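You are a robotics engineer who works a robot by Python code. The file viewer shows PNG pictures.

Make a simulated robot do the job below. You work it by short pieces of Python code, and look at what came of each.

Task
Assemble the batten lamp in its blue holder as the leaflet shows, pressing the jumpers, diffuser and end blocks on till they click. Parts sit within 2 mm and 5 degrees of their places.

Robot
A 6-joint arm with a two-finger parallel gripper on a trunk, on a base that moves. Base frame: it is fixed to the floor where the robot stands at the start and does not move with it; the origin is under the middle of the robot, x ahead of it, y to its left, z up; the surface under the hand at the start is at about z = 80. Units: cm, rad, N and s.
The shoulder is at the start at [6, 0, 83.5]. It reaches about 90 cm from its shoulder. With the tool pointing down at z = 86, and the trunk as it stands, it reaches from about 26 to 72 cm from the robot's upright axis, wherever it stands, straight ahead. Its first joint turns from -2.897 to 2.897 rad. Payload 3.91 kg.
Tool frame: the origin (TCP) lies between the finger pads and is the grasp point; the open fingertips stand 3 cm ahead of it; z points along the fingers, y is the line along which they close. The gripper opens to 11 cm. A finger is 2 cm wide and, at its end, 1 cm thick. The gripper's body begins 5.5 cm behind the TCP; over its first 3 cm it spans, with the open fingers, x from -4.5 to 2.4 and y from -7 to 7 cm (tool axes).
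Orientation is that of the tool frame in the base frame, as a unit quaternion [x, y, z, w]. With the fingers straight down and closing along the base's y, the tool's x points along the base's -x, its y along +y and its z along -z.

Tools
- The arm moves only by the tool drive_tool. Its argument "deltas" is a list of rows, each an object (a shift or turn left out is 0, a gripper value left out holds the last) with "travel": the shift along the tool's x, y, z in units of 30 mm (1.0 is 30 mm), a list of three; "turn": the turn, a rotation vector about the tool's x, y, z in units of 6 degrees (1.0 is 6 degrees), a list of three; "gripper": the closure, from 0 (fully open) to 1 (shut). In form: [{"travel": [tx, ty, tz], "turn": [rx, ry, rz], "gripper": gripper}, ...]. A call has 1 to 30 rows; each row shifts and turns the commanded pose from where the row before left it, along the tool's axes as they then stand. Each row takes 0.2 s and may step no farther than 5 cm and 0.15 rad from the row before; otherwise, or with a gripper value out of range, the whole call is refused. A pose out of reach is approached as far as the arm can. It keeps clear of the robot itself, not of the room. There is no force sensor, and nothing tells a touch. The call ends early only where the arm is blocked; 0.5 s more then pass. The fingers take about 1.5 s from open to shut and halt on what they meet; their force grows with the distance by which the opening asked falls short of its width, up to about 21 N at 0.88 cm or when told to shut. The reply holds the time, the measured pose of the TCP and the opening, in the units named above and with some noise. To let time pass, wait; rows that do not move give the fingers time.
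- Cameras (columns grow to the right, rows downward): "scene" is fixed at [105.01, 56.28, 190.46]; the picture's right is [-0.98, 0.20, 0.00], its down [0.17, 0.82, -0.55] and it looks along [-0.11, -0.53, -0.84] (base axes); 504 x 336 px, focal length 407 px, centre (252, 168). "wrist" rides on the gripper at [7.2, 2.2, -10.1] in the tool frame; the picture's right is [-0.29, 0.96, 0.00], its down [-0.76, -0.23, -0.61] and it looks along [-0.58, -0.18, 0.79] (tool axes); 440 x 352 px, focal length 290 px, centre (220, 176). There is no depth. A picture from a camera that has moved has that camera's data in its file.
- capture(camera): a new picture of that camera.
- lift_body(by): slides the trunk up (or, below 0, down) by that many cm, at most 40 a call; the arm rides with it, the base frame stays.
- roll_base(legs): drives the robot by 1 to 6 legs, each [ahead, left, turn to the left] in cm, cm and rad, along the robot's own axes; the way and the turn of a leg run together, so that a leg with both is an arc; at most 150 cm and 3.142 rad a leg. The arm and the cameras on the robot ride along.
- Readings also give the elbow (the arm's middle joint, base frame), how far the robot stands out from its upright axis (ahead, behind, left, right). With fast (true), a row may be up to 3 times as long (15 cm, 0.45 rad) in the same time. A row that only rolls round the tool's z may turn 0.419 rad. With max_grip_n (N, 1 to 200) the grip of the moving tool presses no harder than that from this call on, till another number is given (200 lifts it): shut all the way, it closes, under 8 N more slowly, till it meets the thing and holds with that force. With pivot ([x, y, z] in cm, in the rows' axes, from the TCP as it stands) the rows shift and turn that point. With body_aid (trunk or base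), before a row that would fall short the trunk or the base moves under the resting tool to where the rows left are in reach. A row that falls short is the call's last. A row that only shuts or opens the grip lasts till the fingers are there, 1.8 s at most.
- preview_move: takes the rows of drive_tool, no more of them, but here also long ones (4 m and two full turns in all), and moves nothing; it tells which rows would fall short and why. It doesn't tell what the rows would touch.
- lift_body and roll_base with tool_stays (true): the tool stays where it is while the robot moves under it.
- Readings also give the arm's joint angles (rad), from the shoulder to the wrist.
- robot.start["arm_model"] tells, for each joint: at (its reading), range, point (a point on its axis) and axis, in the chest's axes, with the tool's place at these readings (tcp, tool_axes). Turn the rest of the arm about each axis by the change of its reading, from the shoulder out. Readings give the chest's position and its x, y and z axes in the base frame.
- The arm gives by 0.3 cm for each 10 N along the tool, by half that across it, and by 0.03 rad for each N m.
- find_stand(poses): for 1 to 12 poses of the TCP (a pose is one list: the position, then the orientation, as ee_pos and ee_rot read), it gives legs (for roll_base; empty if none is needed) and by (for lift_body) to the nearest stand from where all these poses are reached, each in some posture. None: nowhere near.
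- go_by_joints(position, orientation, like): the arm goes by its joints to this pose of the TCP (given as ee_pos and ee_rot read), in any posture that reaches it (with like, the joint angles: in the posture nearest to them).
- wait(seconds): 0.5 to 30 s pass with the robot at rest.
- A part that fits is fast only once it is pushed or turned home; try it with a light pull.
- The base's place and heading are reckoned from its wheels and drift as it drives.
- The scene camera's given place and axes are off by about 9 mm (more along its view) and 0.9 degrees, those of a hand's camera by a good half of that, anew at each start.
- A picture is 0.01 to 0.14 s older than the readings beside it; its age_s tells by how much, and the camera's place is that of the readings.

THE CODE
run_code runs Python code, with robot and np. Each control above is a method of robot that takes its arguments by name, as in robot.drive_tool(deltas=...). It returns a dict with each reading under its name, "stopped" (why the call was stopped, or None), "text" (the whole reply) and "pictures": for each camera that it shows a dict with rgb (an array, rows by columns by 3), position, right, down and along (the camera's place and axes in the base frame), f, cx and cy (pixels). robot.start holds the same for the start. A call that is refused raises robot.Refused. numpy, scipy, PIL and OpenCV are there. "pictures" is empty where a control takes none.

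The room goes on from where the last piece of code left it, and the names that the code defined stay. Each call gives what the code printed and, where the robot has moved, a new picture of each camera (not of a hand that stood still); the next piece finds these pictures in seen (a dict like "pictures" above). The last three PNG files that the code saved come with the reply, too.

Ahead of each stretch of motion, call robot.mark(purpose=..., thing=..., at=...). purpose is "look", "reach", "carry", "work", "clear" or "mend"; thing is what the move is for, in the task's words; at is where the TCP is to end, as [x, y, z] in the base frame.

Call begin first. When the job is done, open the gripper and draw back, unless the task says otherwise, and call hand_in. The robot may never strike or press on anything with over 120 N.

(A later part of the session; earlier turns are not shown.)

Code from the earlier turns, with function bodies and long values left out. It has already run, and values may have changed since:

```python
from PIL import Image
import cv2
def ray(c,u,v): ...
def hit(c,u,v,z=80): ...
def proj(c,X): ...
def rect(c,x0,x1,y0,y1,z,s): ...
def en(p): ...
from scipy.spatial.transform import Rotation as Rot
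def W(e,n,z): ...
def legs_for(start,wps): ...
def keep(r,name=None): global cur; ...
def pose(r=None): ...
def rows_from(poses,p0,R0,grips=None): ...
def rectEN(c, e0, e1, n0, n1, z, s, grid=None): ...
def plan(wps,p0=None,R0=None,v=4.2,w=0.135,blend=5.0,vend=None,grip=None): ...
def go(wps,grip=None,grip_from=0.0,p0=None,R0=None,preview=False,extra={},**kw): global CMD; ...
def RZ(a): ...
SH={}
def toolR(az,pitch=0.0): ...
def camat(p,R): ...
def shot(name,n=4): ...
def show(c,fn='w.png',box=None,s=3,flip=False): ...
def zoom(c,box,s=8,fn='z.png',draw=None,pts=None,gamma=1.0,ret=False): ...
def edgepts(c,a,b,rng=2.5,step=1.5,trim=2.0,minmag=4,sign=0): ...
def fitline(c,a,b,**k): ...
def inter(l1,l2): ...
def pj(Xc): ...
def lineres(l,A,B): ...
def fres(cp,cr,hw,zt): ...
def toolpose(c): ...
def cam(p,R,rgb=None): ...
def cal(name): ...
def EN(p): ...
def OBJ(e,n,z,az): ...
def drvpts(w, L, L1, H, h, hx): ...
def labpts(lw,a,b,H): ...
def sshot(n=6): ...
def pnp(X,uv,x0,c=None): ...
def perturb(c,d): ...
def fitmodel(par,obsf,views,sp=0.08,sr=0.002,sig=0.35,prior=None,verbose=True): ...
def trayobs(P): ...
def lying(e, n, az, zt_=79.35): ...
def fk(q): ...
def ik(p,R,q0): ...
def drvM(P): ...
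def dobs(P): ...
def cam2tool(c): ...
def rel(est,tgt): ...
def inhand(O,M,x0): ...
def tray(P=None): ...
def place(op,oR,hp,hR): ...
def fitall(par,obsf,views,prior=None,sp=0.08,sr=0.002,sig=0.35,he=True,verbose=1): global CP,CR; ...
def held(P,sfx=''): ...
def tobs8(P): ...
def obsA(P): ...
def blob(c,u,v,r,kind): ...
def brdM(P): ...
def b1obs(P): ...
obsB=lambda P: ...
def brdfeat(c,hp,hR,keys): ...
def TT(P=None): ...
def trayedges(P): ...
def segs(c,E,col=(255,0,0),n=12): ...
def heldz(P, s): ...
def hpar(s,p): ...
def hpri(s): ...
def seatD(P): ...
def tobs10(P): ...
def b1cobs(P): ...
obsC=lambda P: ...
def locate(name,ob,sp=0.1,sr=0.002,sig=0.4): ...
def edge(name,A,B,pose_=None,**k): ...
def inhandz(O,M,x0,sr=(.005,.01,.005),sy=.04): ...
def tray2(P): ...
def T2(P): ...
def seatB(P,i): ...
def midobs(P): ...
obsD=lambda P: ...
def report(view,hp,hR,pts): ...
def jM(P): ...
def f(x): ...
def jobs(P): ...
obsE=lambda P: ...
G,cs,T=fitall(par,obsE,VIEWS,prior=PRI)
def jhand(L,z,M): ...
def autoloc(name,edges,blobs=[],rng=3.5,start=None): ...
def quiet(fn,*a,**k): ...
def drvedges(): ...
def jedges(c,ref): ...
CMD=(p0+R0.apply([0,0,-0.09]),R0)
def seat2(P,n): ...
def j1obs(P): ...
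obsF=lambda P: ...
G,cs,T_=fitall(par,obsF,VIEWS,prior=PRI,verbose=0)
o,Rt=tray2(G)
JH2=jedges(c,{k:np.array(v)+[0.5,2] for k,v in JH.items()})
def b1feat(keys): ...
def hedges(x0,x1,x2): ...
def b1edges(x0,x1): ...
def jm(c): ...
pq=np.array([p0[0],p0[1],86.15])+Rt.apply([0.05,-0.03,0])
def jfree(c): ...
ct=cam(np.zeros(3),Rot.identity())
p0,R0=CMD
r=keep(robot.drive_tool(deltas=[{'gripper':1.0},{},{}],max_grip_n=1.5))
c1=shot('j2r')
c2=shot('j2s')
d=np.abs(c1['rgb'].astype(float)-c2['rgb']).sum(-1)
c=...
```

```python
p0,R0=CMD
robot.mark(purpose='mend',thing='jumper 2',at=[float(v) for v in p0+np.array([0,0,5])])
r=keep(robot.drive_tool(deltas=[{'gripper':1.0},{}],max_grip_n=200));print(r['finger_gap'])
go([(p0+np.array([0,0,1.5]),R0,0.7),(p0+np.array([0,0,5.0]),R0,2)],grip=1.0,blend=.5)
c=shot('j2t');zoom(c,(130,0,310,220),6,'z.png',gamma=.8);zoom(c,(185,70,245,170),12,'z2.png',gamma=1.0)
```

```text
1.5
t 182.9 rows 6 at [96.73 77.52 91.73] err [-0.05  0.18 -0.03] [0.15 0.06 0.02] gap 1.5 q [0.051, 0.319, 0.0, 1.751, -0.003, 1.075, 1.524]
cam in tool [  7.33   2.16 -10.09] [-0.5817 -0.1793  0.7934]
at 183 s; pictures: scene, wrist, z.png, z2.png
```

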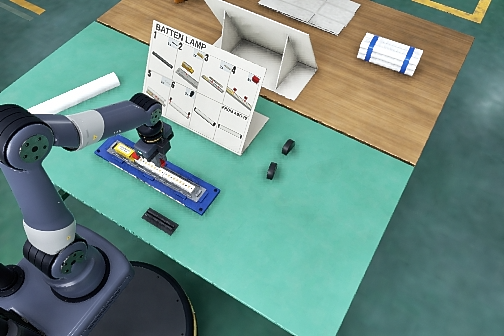

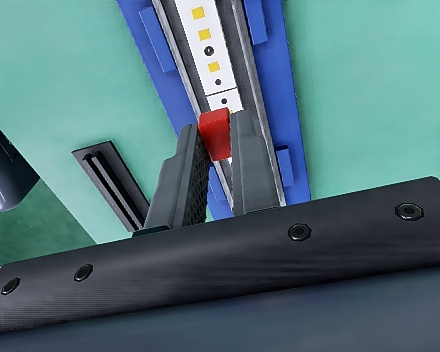

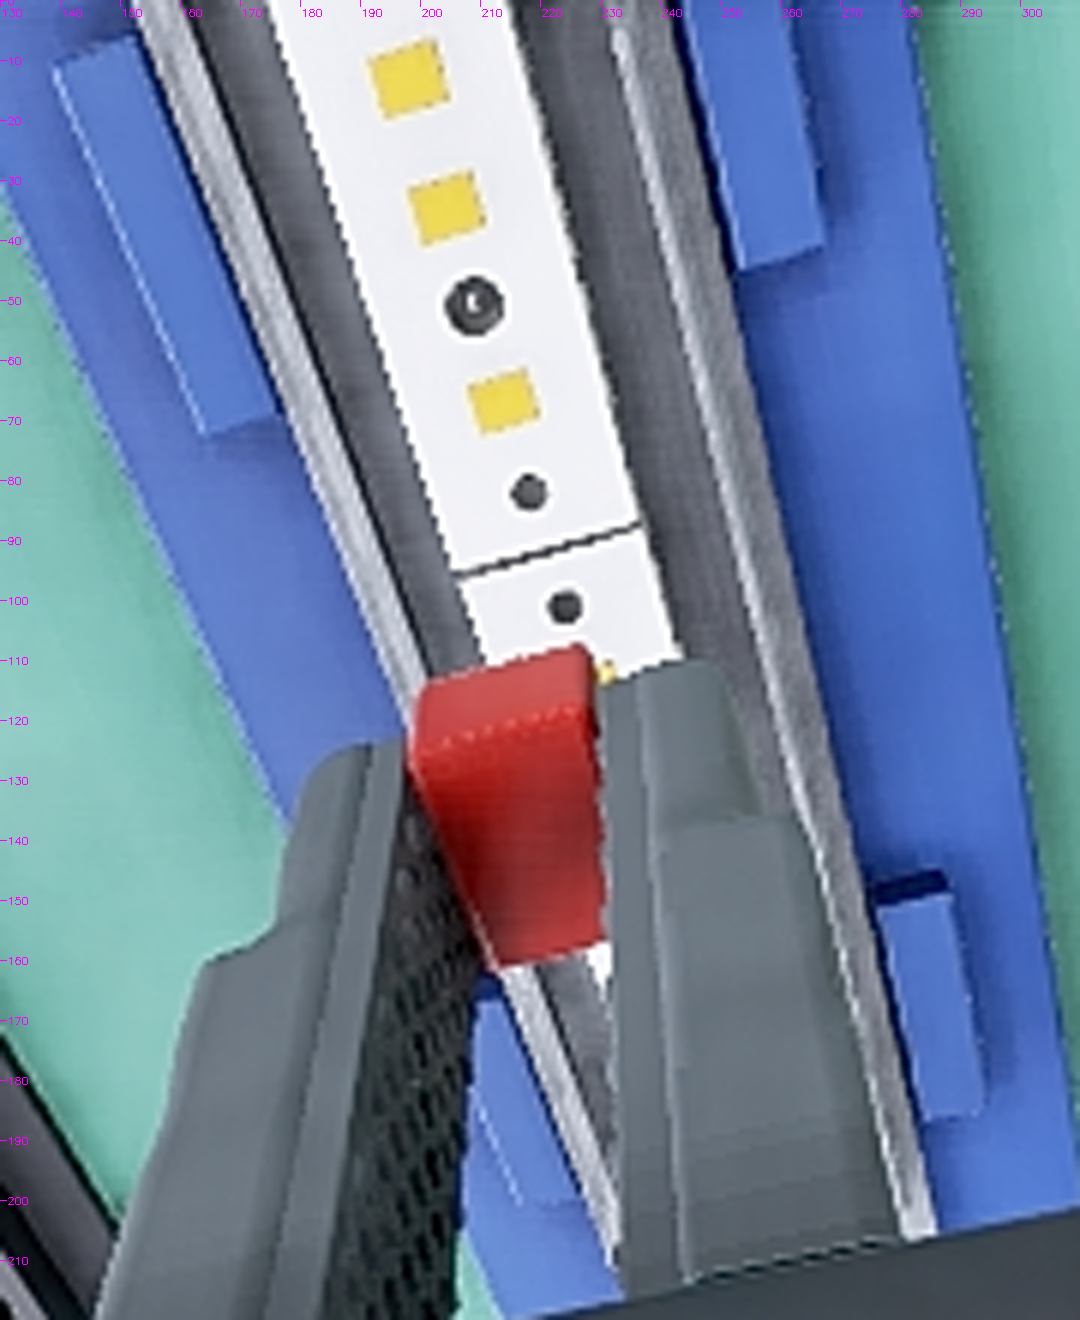

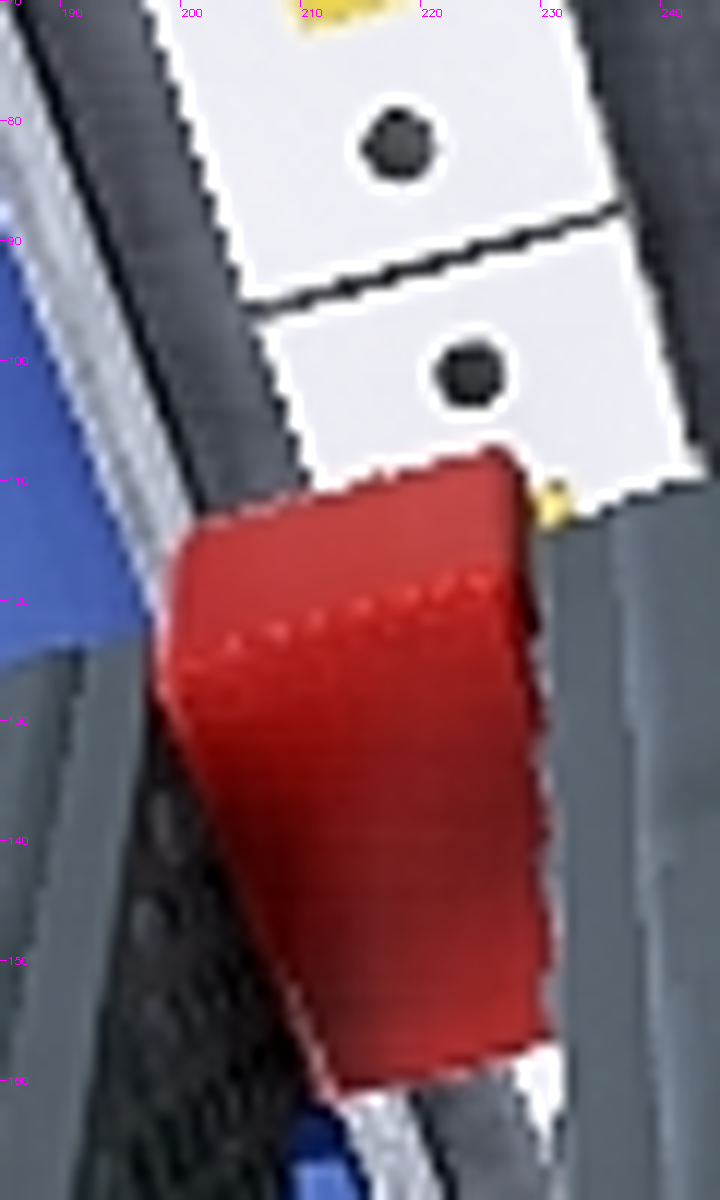

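```python
c=shot('j2u',6);show(c,'w.png',s=3)
s=sshot();show(s,'s.png',s=3)
print(list(SH.keys()))
print({k:(np.round(v,3) if not isinstance(v,(dict,list)) else v) for k,v in G.items()})
print(JH2)
```

```text
cam in tool [  7.33   2.16 -10.09] [-0.5817 -0.1793  0.7934]
['stand', 'leaf', 'drv1', 'drv2', 'drv3', 'drv4', 'drv5', 'drv6', 'drv7', 'drv8', 'drv9', 'drv10', 'b1a', 'b1b', 'b1c', 'b1d', 'b1e', 'mid', 'b2a', 'b2b', 'b2c', 'b2d', 'b2e', 'b2f', 'b2g', 'j1a', 'j1b', 'j1c', 'j1d', 'j1e', 'j1f', 'j1g', 'j1h', 'j2a', 'j2b', 'j2c', 'j2d', 'j2e', 'j2f', 'j2g', 'j2h', 'j2i', 'j2j', 'j2k', 'j2l', 'j2m', 'j2n', 'j2o', 'j2p', 'j2q', 'j2r', 'j2s', 'j2t', 'j2u']
{'w': np.float64(2.555), 'L': np.float64(7.959), 'L1': np.float64(6.146), 'H': np.float64(1.982), 'h': np.float64(1.107), 'hx': np.float64(7.323), 'lw': np.float64(1.618), 'la': np.float64(0.776), 'lb': np.float64(5.401), 'zt': np.float64(79.777), 'e1': np.float64(61.697), 'n1': np.float64(65.569), 'a1': np.float64(-94.025), 'e2': np.float64(66.407), 'n2': np.float64(67.626), 'a2': np.float64(-115.692), 'hx_': np.float64(21.473), 'hy_': np.float64(4.912), 'hd': np.float64(0.631), 'e': np.float64(100.731), 'n': np.float64(77.46), 'z': np.float64(81.534), 'az': np.float64(-0.323), 'tx': np.float64(17.97), 'ty': np.float64(2.591), 'o1': np.float64(15.041), 'o0': np.float64(7.326), 'oy': np.float64(1.253), 'l0': np.float64(16.645), 'l1': np.float64(17.35), 'ly': np.float64(1.157), 'lh': np.float64(0.929), 'ph': np.float64(0.706), 'p1': np.float64(14.381), 'p2': np.float64(9.986), 'p3': np.float64(4.348), 'p4': np.float64(-1.262), 'p5': np.float64(-6.748), 'p6': np.float64(-12.267), 'rx': np.float64(15.762), 'ro': np.float64(2.262), 'ri': np.float64(2.007), 'rh': np.float64(0.432), 'hx0': np.float64(-0.804), 'hy0': np.float64(3.926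), 'hz0': np.float64(3.456), 'ra': np.float64(-1.733), 'rb': np.float64(1.726), 'rc': np.float64(-0.764), 'hw': np.float64(0.964), 'bL': np.float64(11.003), 'bw': np.float64(2.194), 'bH': np.float64(1.098), 'bj': np.float64(4.858), 'bp': np.float64(2.806), 'bl1': np.float64(0.601), 'bl2': np.float64(1.802), 'bl3': np.float64(3.803), 'be': np.float64(116.215), 'bn': np.float64(64.919), 'ba': np.float64(172.1), 'dx': np.float64(15.114), 'dy': np.float64(-0.078), 'dz': np.float64(0.024), 'kx': np.float64(1.986), 'k0': np.float64(2.694), 'k1': np.float64(3.663), 'kz': np.float64(0.009), 'hx0b': np.float64(-0.114), 'hy0b': np.float64(-0.048), 'hz0b': np.float64(3.274), 'rab': np.float64(0.002), 'rbb': np.float64(-0.0), 'rcb': np.float64(-0.003), 'sx': np.float64(0.032), 'sy': np.float64(0.074), 'sa': np.float64(0.057), 'b1x': np.float64(1.521), 'b1y': np.float64(0.013), 'b1a': np.float64(-0.068), 'kc': np.float64(12.5), 'hx0c': np.float64(-0.042), 'hy0c': np.float64(-0.042), 'hz0c': np.float64(3.527), 'rac': np.float64(-0.001), 'rbc': np.float64(0.005), 'rcc': np.float64(-0.003), 'jL': np.float64(2.214), 'jw': np.float64(1.496), 'jH': np.float64(1.301), 'jz': np.float64(81.437), 'je1': np.float64(91.616), 'jn1': np.float64(90.376), 'je2': np.float64(86.28), 'jn2': np.float64(90.364), 'ja': np.float64(180.404), 'rke': np.float64(93.882), 'rko': np.float64(0.703), 'rki': np.float64(0.258), 'dx2': np.float64(15.029), 'dy2': np.float64(0.016), 'da2': np.float64(0.259), 'B1x': np.float64(1.484), 'B1y': np.float64(-0.033), 'B1a': np.float64(0.801), 'B2x': np.float64(-9.661), 'B2y': np.float64(-0.029), 'B2a': np.float64(0.275), 'Dx': np.float64(15.076), 'Dy': np.float64(-0.104), 'Da': np.float64(-1.281), 'J1x': np.float64(7.071), 'J1y': np.float64(-0.046), 'J1z': np.float64(1.154),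 'J1a': np.float64(0.432)}
{'nb': (array([201.61050244, 117.69395917]), array([226.68815737, 110.67497821])), 'ft': (array([214.64350156, 165.08630685]), array([230.68606436, 161.26248704]))}
at 183 s; pictures: w.png, s.png
```

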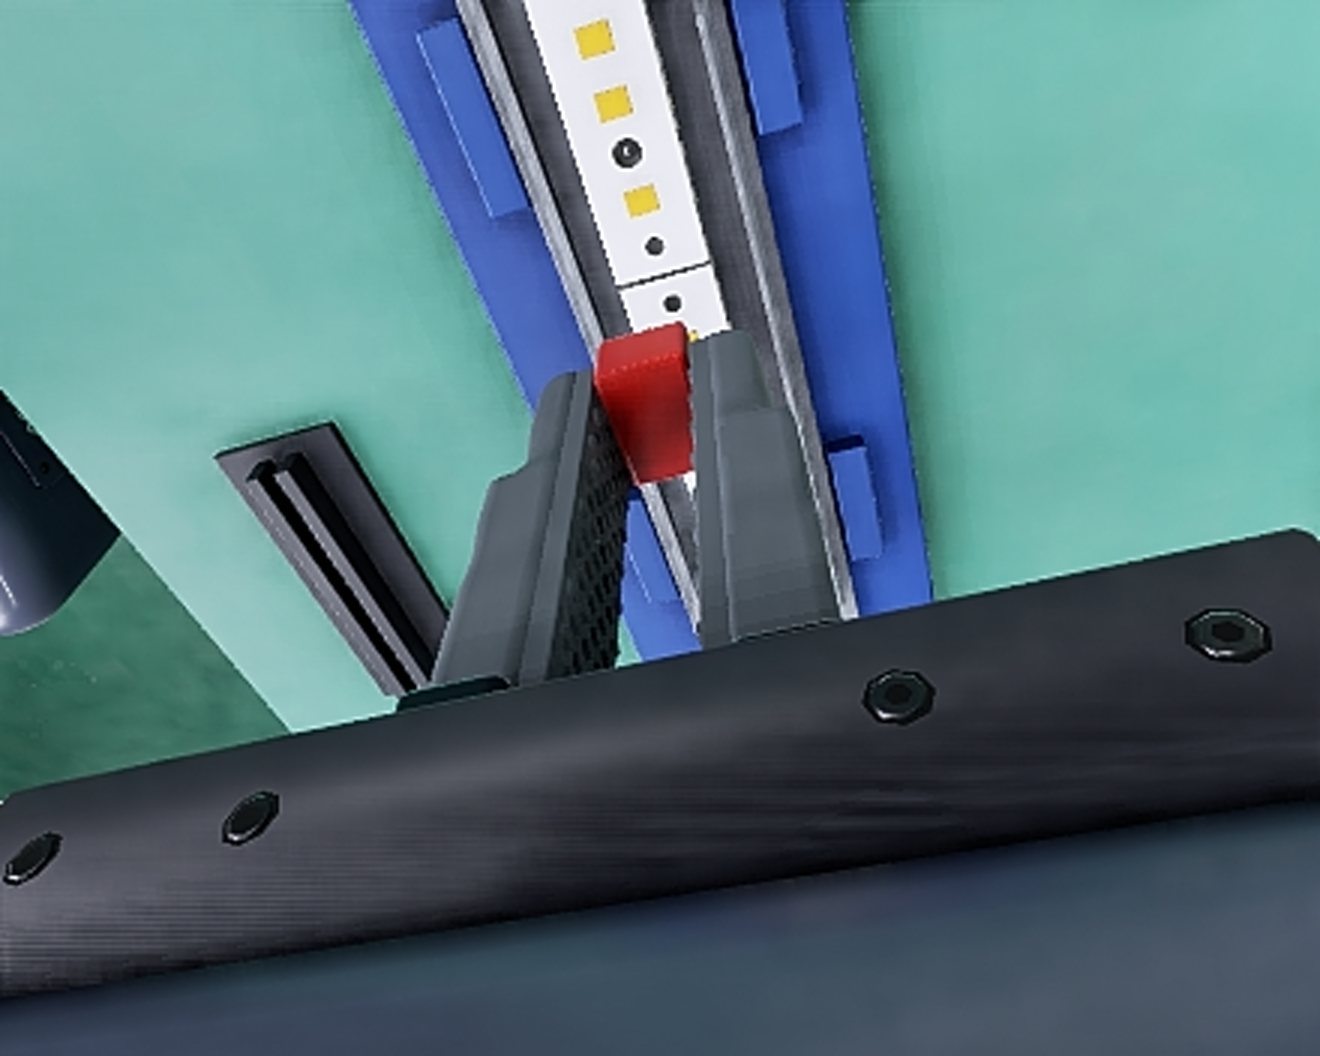

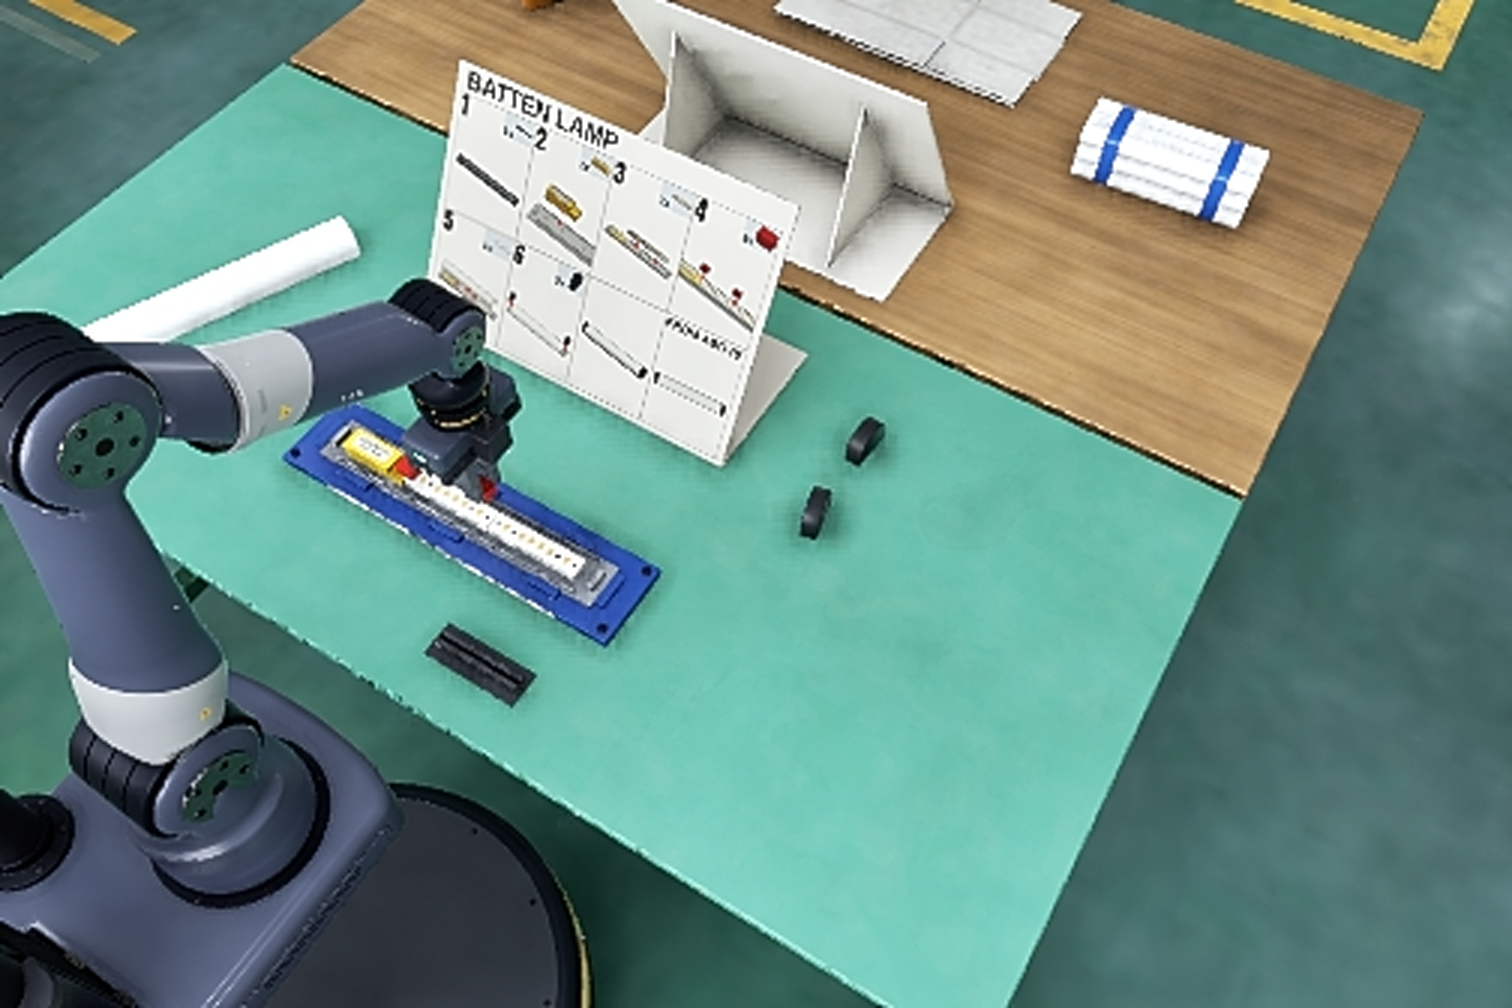

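```python
show(SH['leaf'],'leaf.png',s=3)
names=['j1d','j1e','j1f','j1g','j1h','j2d','j2e','j2f','j2g','j2h','j2i','j2j','j2k','j2l','j2m','j2n','j2o','j2p','j2q','j2r','j2s']
ims=[]
for k in names:
    c=SH[k];im=cv2.resize(c['rgb'][20:220,150:300],None,fx=2,fy=2,interpolation=cv2.INTER_CUBIC).copy()
    cv2.putText(im,k,(5,20),0,0.7,(255,0,255),2);ims.append(im)
    print(k,np.round(EN(c['tcp'][0]),2),None if c['cmd'] is None else np.round(EN(c['cmd'][0]),2),c['gap'])
Image.fromarray(np.vstack([np.hstack(ims[i:i+7]) for i in range(0,21,7)])).save('m.png')
```

```text
j1d [107.91  77.39  86.34] [107.89  77.57  85.85] 1.47
j1e [107.9   77.39  86.33] [107.89  77.57  85.25] 1.47
j1f [108.01  77.43  86.59] [107.89  77.57  86.65] 1.47
j1g [107.83  77.54  86.23] [107.89  77.57  86.19] 2.9
j1h [103.86  83.5   90.23] [104.   83.5  90. ] 2.9
j2d [96.87 77.49 86.25] [96.87 77.58 85.38] 1.51
j2e [96.85 77.5  86.78] [96.87 77.58 86.63] 1.51
j2f [96.83 77.56 87.66] [96.87 77.58 87.68] 1.51
j2g [96.96 77.52 86.24] [96.95 77.6  85.13] 1.53
j2h [96.86 77.51 86.44] [96.95 77.6  86.4 ] 1.52
j2i [96.91 77.53 86.3 ] [96.95 77.63 85.25] 1.52
j2j [96.9  77.52 86.3 ] [96.95 77.63 86.1 ] 1.52
j2k [96.91 77.51 86.31] [96.95 77.63 86.1 ] 1.57
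j2l [96.92 77.7  86.73] [96.95 77.63 86.7 ] 1.59
j2m [96.77 77.75 88.09] [96.95 77.63 88.  ] 1.5
j2n [96.78 77.51 86.38] [96.98 77.62 85.5 ] 1.5
j2o [96.92 77.65 86.34] [96.98 77.62 86.25] 2.61
j2p [96.86 77.57 87.26] [96.83 77.45 85.6 ] 0.01
j2q [96.81 77.6  86.43] [96.88 77.42 86.43] 2.5
j2r [96.85 77.58 86.46] [96.88 77.42 86.43] 1.62
j2s [96.86 77.48 86.8 ] [96.88 77.42 86.76] 1.62
at 183 s; pictures: leaf.png
```

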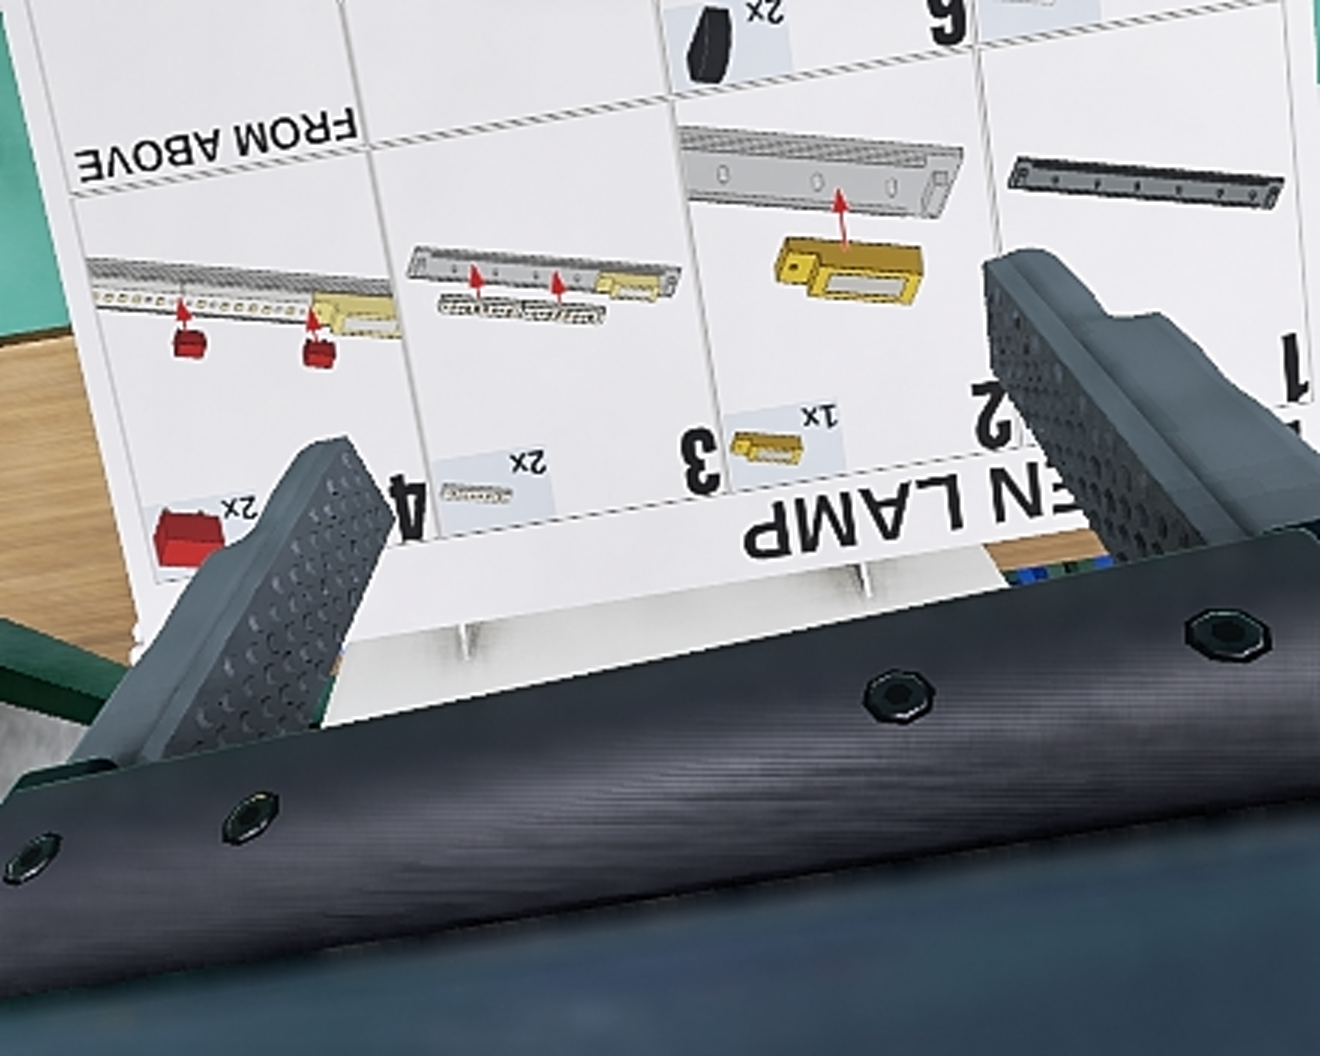

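View /tmp/m.png

```text
The path /tmp/m.png does not exist. Please provide a valid path.
```

```python
import os;print(os.getcwd())
ims=[]
for k in names:
    c=SH[k];im=cv2.resize(c['rgb'][20:220,150:300],None,fx=2,fy=2,interpolation=cv2.INTER_CUBIC).copy()
    cv2.putText(im,k,(5,20),0,0.7,(255,0,255),2);ims.append(im)
Image.fromarray(np.vstack([np.hstack(ims[i:i+4]) for i in range(0,12,4)])).save('m1.png')
Image.fromarray(np.vstack([np.hstack(ims[i:i+3]) for i in range(12,21,3)])).save('m2.png')
```

```text
/workdir/runs/start0
at 183 s; pictures: m1.png, m2.png
```

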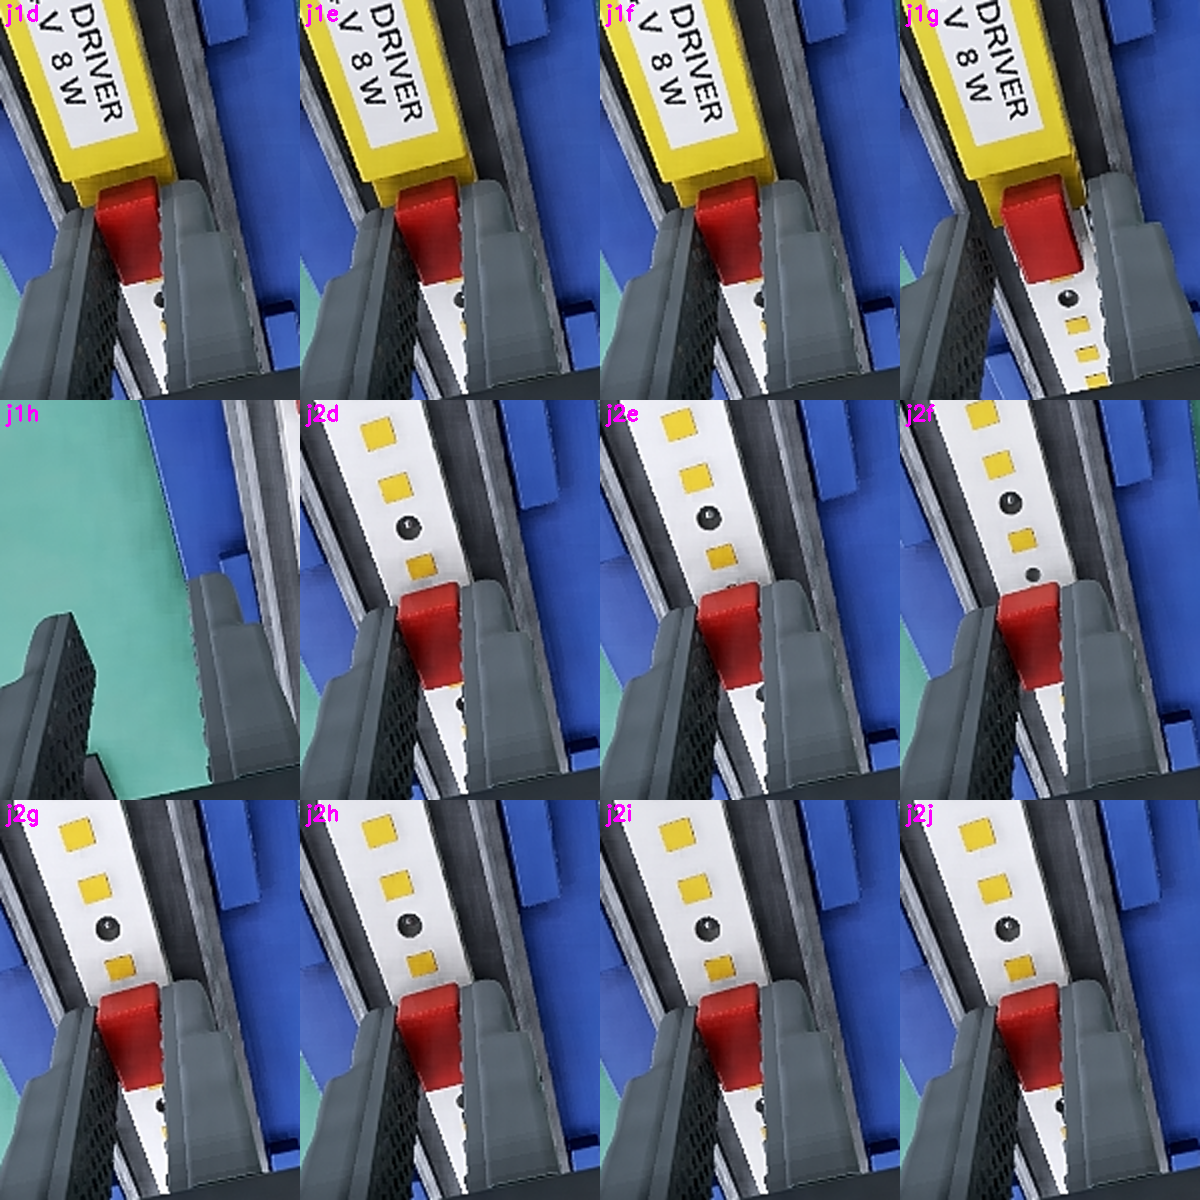

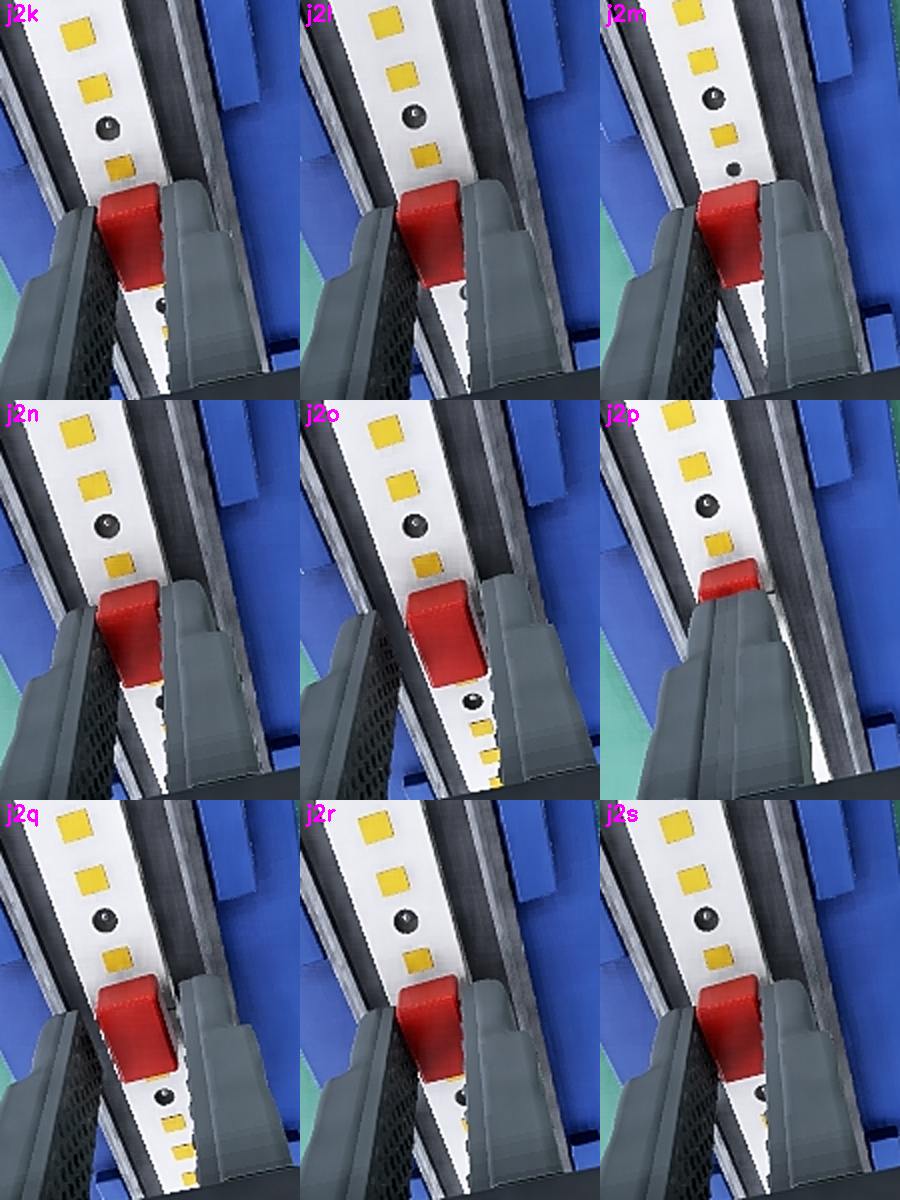

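```python
a=SH['j1e']['rgb'].astype(np.float32);b=SH['j1f']['rgb'].astype(np.float32)
d=np.clip(128+2*(b-a),0,255).astype(np.uint8)
Image.fromarray(cv2.resize(d,None,fx=3,fy=3,interpolation=cv2.INTER_CUBIC)).save('d1.png')
a=SH['j2r']['rgb'].astype(np.float32);b=SH['j2s']['rgb'].astype(np.float32)
d=np.clip(128+2*(b-a),0,255).astype(np.uint8)
Image.fromarray(cv2.resize(d,None,fx=3,fy=3,interpolation=cv2.INTER_CUBIC)).save('d2.png')
show(SH['j1f'],'w.png',s=3)
```

```text
at 183 s; pictures: d1.png, d2.png, w.png
```

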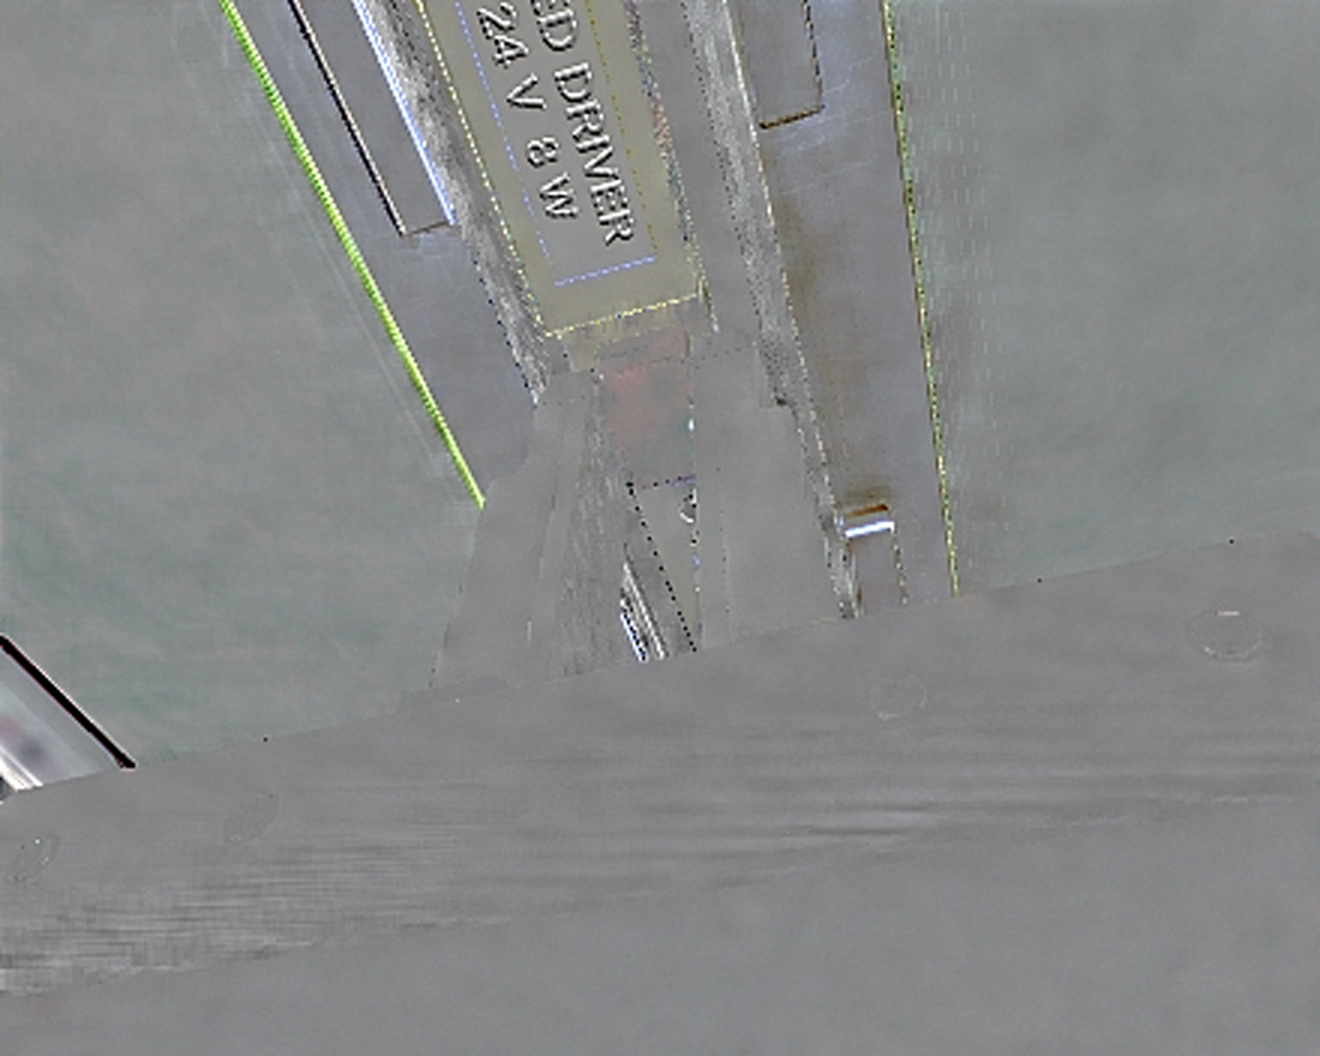

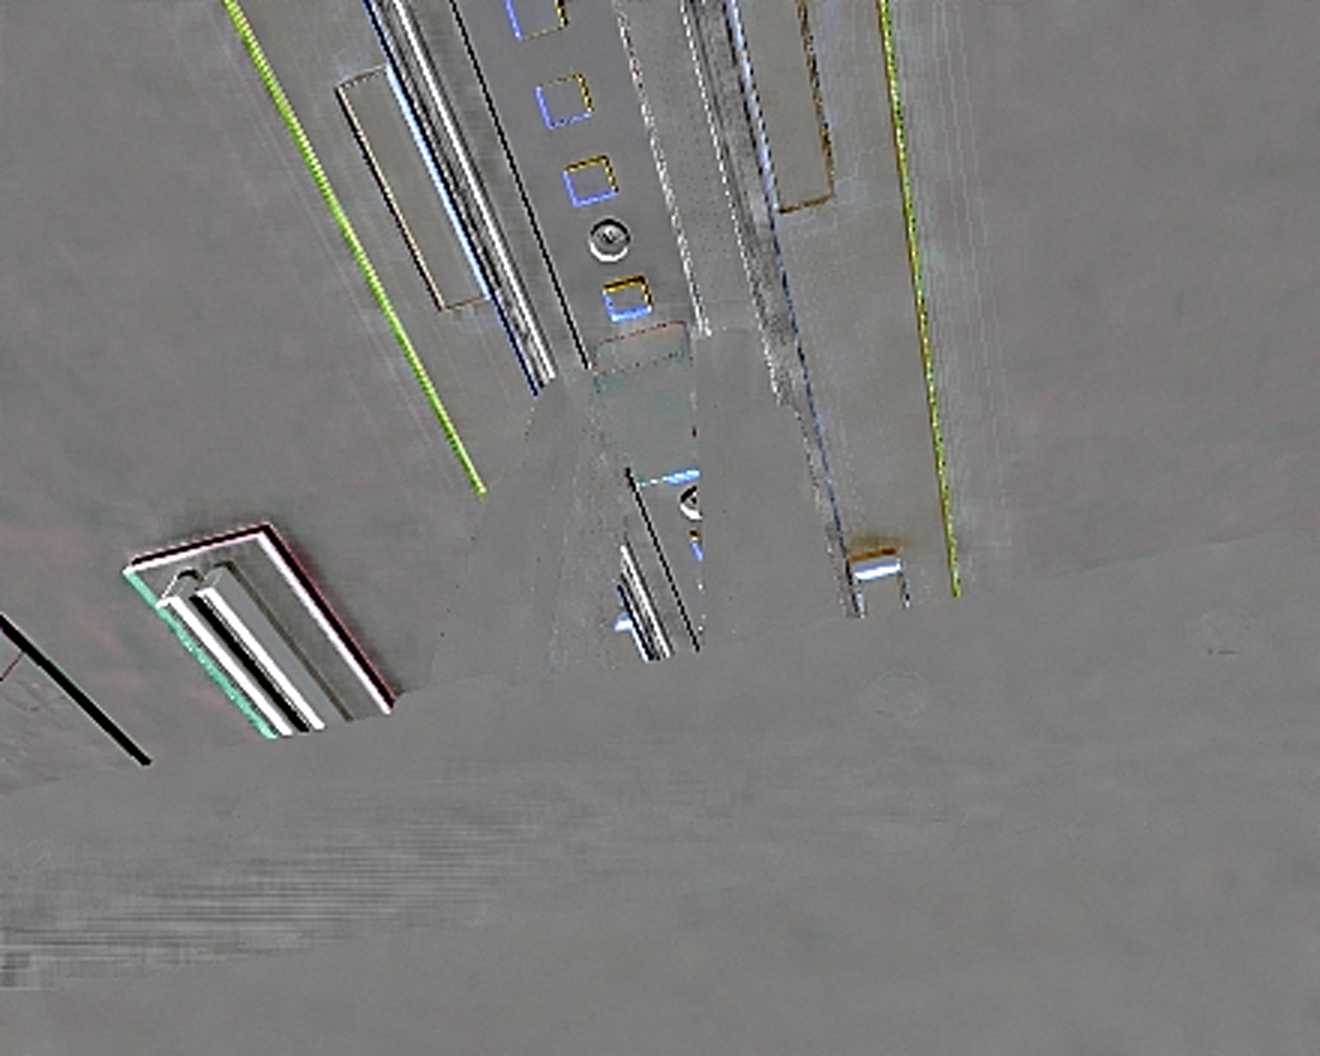

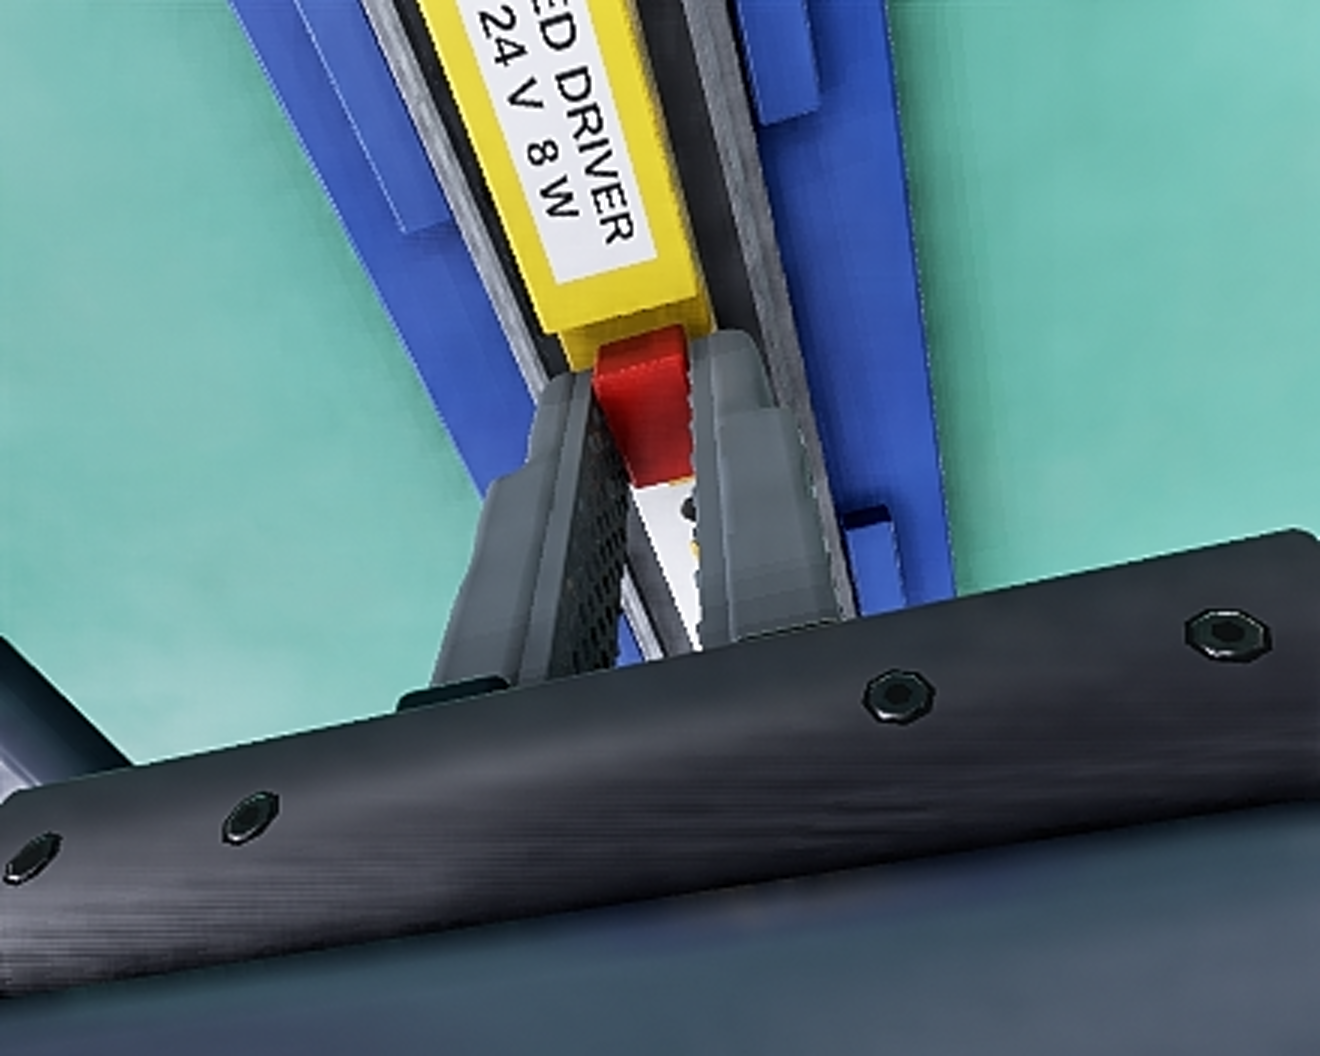

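```python
H=TT(G);k=G
E=hedges(3,-3,-11)+[(H(G['kx'],G['k0']+.1,0),H(G['kx'],G['k1']-.1,0)),(H(-G['kx'],G['k0']+.1,0),H(-G['kx'],G['k1']-.1,0)),(H(-G['kx'],-G['k0']-.1,0),H(-G['kx'],-G['k1']+.1,0)),(H(-12.5+G['kx'],-G['k0']-.1,0),H(-12.5+G['kx'],-G['k1']+.1,0)),(H(1.8,G['k1'],0),H(-1.8,G['k1'],0)),(H(1.,-G['k1'],0),H(-1.8,-G['k1'],0))]
ps=autoloc('j2u',E,rng=2.5)
c=cam(*ps,SH['j2u']['rgb'])
Tq=T2(G);o2,R2=tray2(G)
pts=[proj(c,Tq(G[p],0,G['ph'])) for p in ('p4','p5')]
zoom(c,(130,0,300,130),8,'z.png',draw=segs(c,E,(255,0,0),3)+segs(c,trayedges(G),(0,255,0),60),pts=pts)
def trc(c,uv,z): return R2.inv().apply(hit(c,*uv,G['z']+z)-o2).round(3) if True else 0
for q,r_,kd in [((198,13),8,'led'),((204.5,34),8,'led'),((209,51),7,'h'),((214,67),8,'led'),((218,82),5,'h'),((224,101),5,'h')]:
    uv=blob(c,*q,r_,kd)
    try: print(kd,uv.round(2),trc(c,uv,1.10))
    except Exception as ex: print(ex)
```

```text
shift [ 0.01 -0.02 -0.02] [-0.01 -0.06  0.03] res [-0.6 -0.5  0.3  0.   0.2 -1.   0.4  0.4 -0.1 -0.1  0.3  0.3  0.7  0.4
 -1.   0.2]
led [198.14  13.24] [ 0.889 -0.038  1.1  ]
led [204.4   34.73] [-0.311 -0.021  1.1  ]
h [209.08  51.11] [-1.292 -0.002  1.1  ]
led [213.85  67.09] [-2.316  0.006  1.1  ]
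h [218.23  82.17] [-3.342  0.02   1.1  ]
h [224.21 101.18] [-4.74  0.01  1.1 ]
at 183 s; pictures: z.png
```

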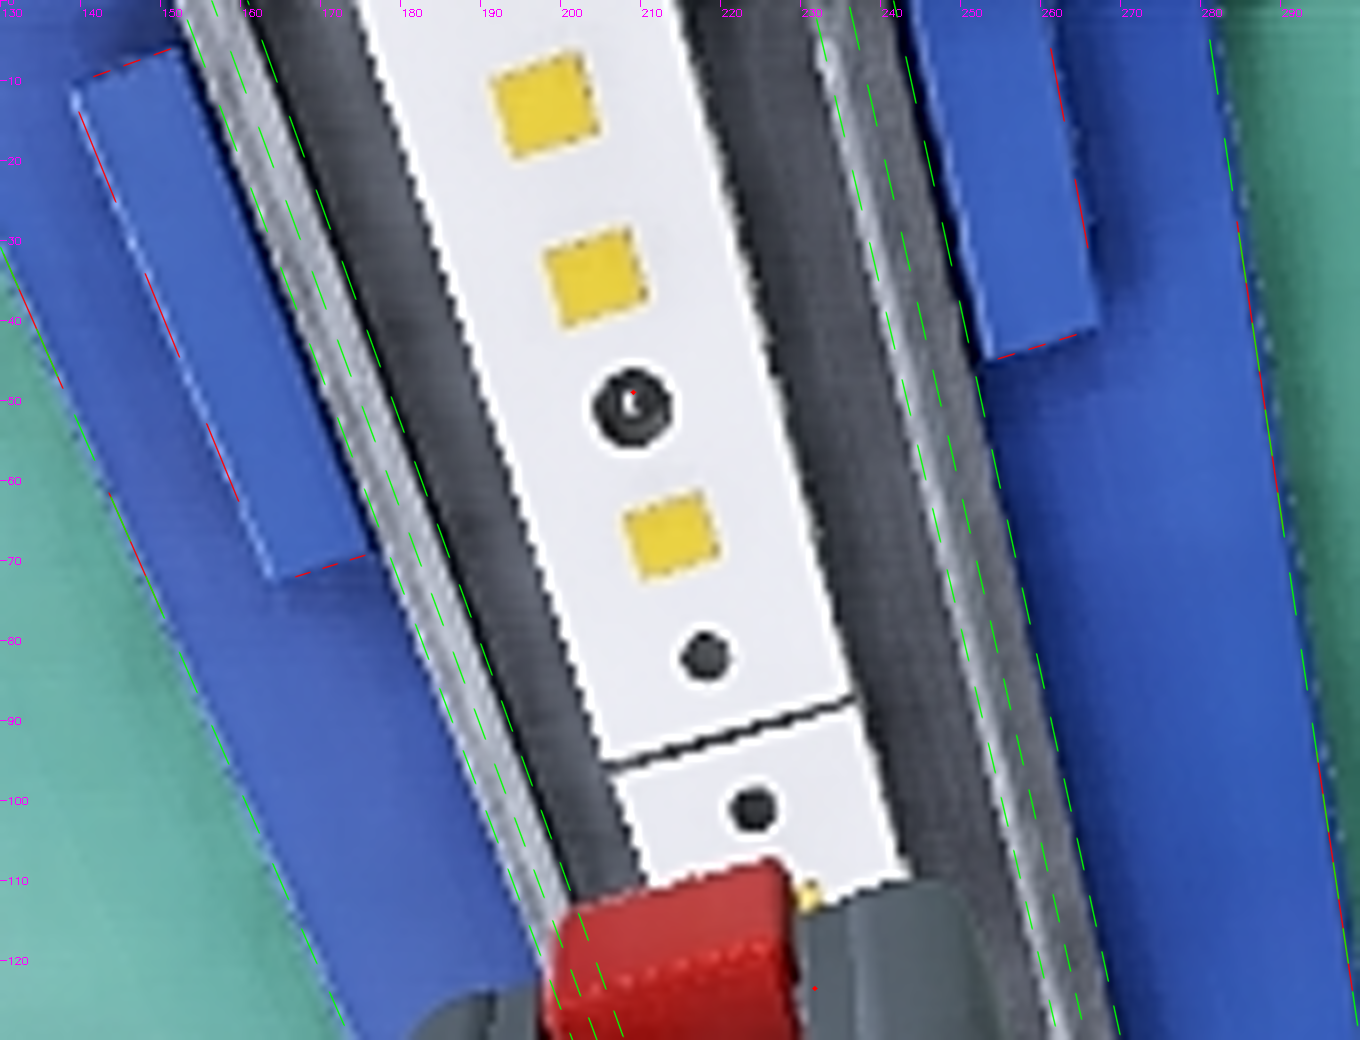

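```python
L=jedges(SH['j2u'],JH2);hp,hR=jhand(L,3.8,jM(G));print({k:np.mean(x,0).round(2) for k,x in L.items()})
report('j2u',hp,hR,{'c':np.zeros(3)})
o2,R2=tray2(G)
tgt=place(T2(G)(-4.03,0.0,1.1+1.1),R2*RZ(180),hp,hR)
p,R=rel(T['j2u'],tgt);print(EN(p),EN(CMD[0]),np.degrees((R*CMD[1].inv()).as_rotvec()))
```

```text
held x [-0.11586577] [-0.86 -0.14 -0.5   1.62]
{'nb': array([213.1 , 110.47]), 'ft': array([222.56, 160.21])}
c [-4.086  0.041  6.382]
tilt [ 0.2   0.12 -0.24]
[96.93151994 77.39678762 87.578042  ] [96.88315169 77.42401444 91.76      ] [-0.2268501   0.05451191  0.23655409]
at 183 s; pictures: none, as the robot has not moved
```

```python
Rj=R
robot.mark(purpose='mend',thing='jumper',at=list(W(96.9,77.45,86.3)))
go([(W(96.90,77.45,87.45),Rj,2.0)])
c=shot('j2v',6)
E=hedges(1,-3,-9)+[(H(G['kx'],G['k0']+.1,0),H(G['kx'],G['k1']-.1,0))][:0]+[(H(-G['kx'],G['k0']+.1,0),H(-G['kx'],G['k1']-.1,0)),(H(-G['kx'],-G['k0']-.1,0),H(-G['kx'],-G['k1']+.1,0)),(H(-12.5+G['kx'],-G['k0']-.1,0),H(-12.5+G['kx'],-G['k1']+.1,0)),(H(1.,G['k1'],0),H(-1.8,G['k1'],0)),(H(0.3,-G['k1'],0),H(-1.8,-G['k1'],0))]
Tq=T2(G);BL=[(Tq(-0.311,-0.021,1.1),11,'led'),(Tq(-1.292,-0.002,1.1),9,'h'),(Tq(-2.316,0.006,1.1),11,'led')]
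ps=autoloc('j2v',E,BL,rng=2.5)
L=jedges(c,JH2);hp,hR=jhand(L,3.8,jM(G));report('j2v',hp,hR,{'c':np.zeros(3)})
zoom(c,(130,20,300,200),6,'z.png',draw=segs(cam(*ps),E,(255,0,0),3))
```

```text
t 184.0 rows 4 at [96.79 77.6  87.4 ] err [ 0.02  0.19 -0.05] [ 0.23 -0.05  0.25] gap 1.5 q [0.056, 0.394, 0.0, 1.808, 0.003, 0.937, 1.506]
cam in tool [  7.01   2.29 -10.13] [-0.5811 -0.1752  0.7947]
shift [ 0.03 -0.06 -0.01] [-0.01 -0.06  0.07] res [-0.8 -0.7  0.6  0.2  0.4  0.5  0.3 -0.3  0.2  0.4  0.7  0.5 -0.2 -0.2
 -0.  -0.2 -0.1  0.  -0.1 -0.1]
held x [-0.0971177] [ 0.24 -0.09 -0.03 -0.14]
c [-4.133 -0.026  2.067]
tilt [ 0.   -0.06  0.28]
at 184 s; pictures: scene, wrist, z.png
```

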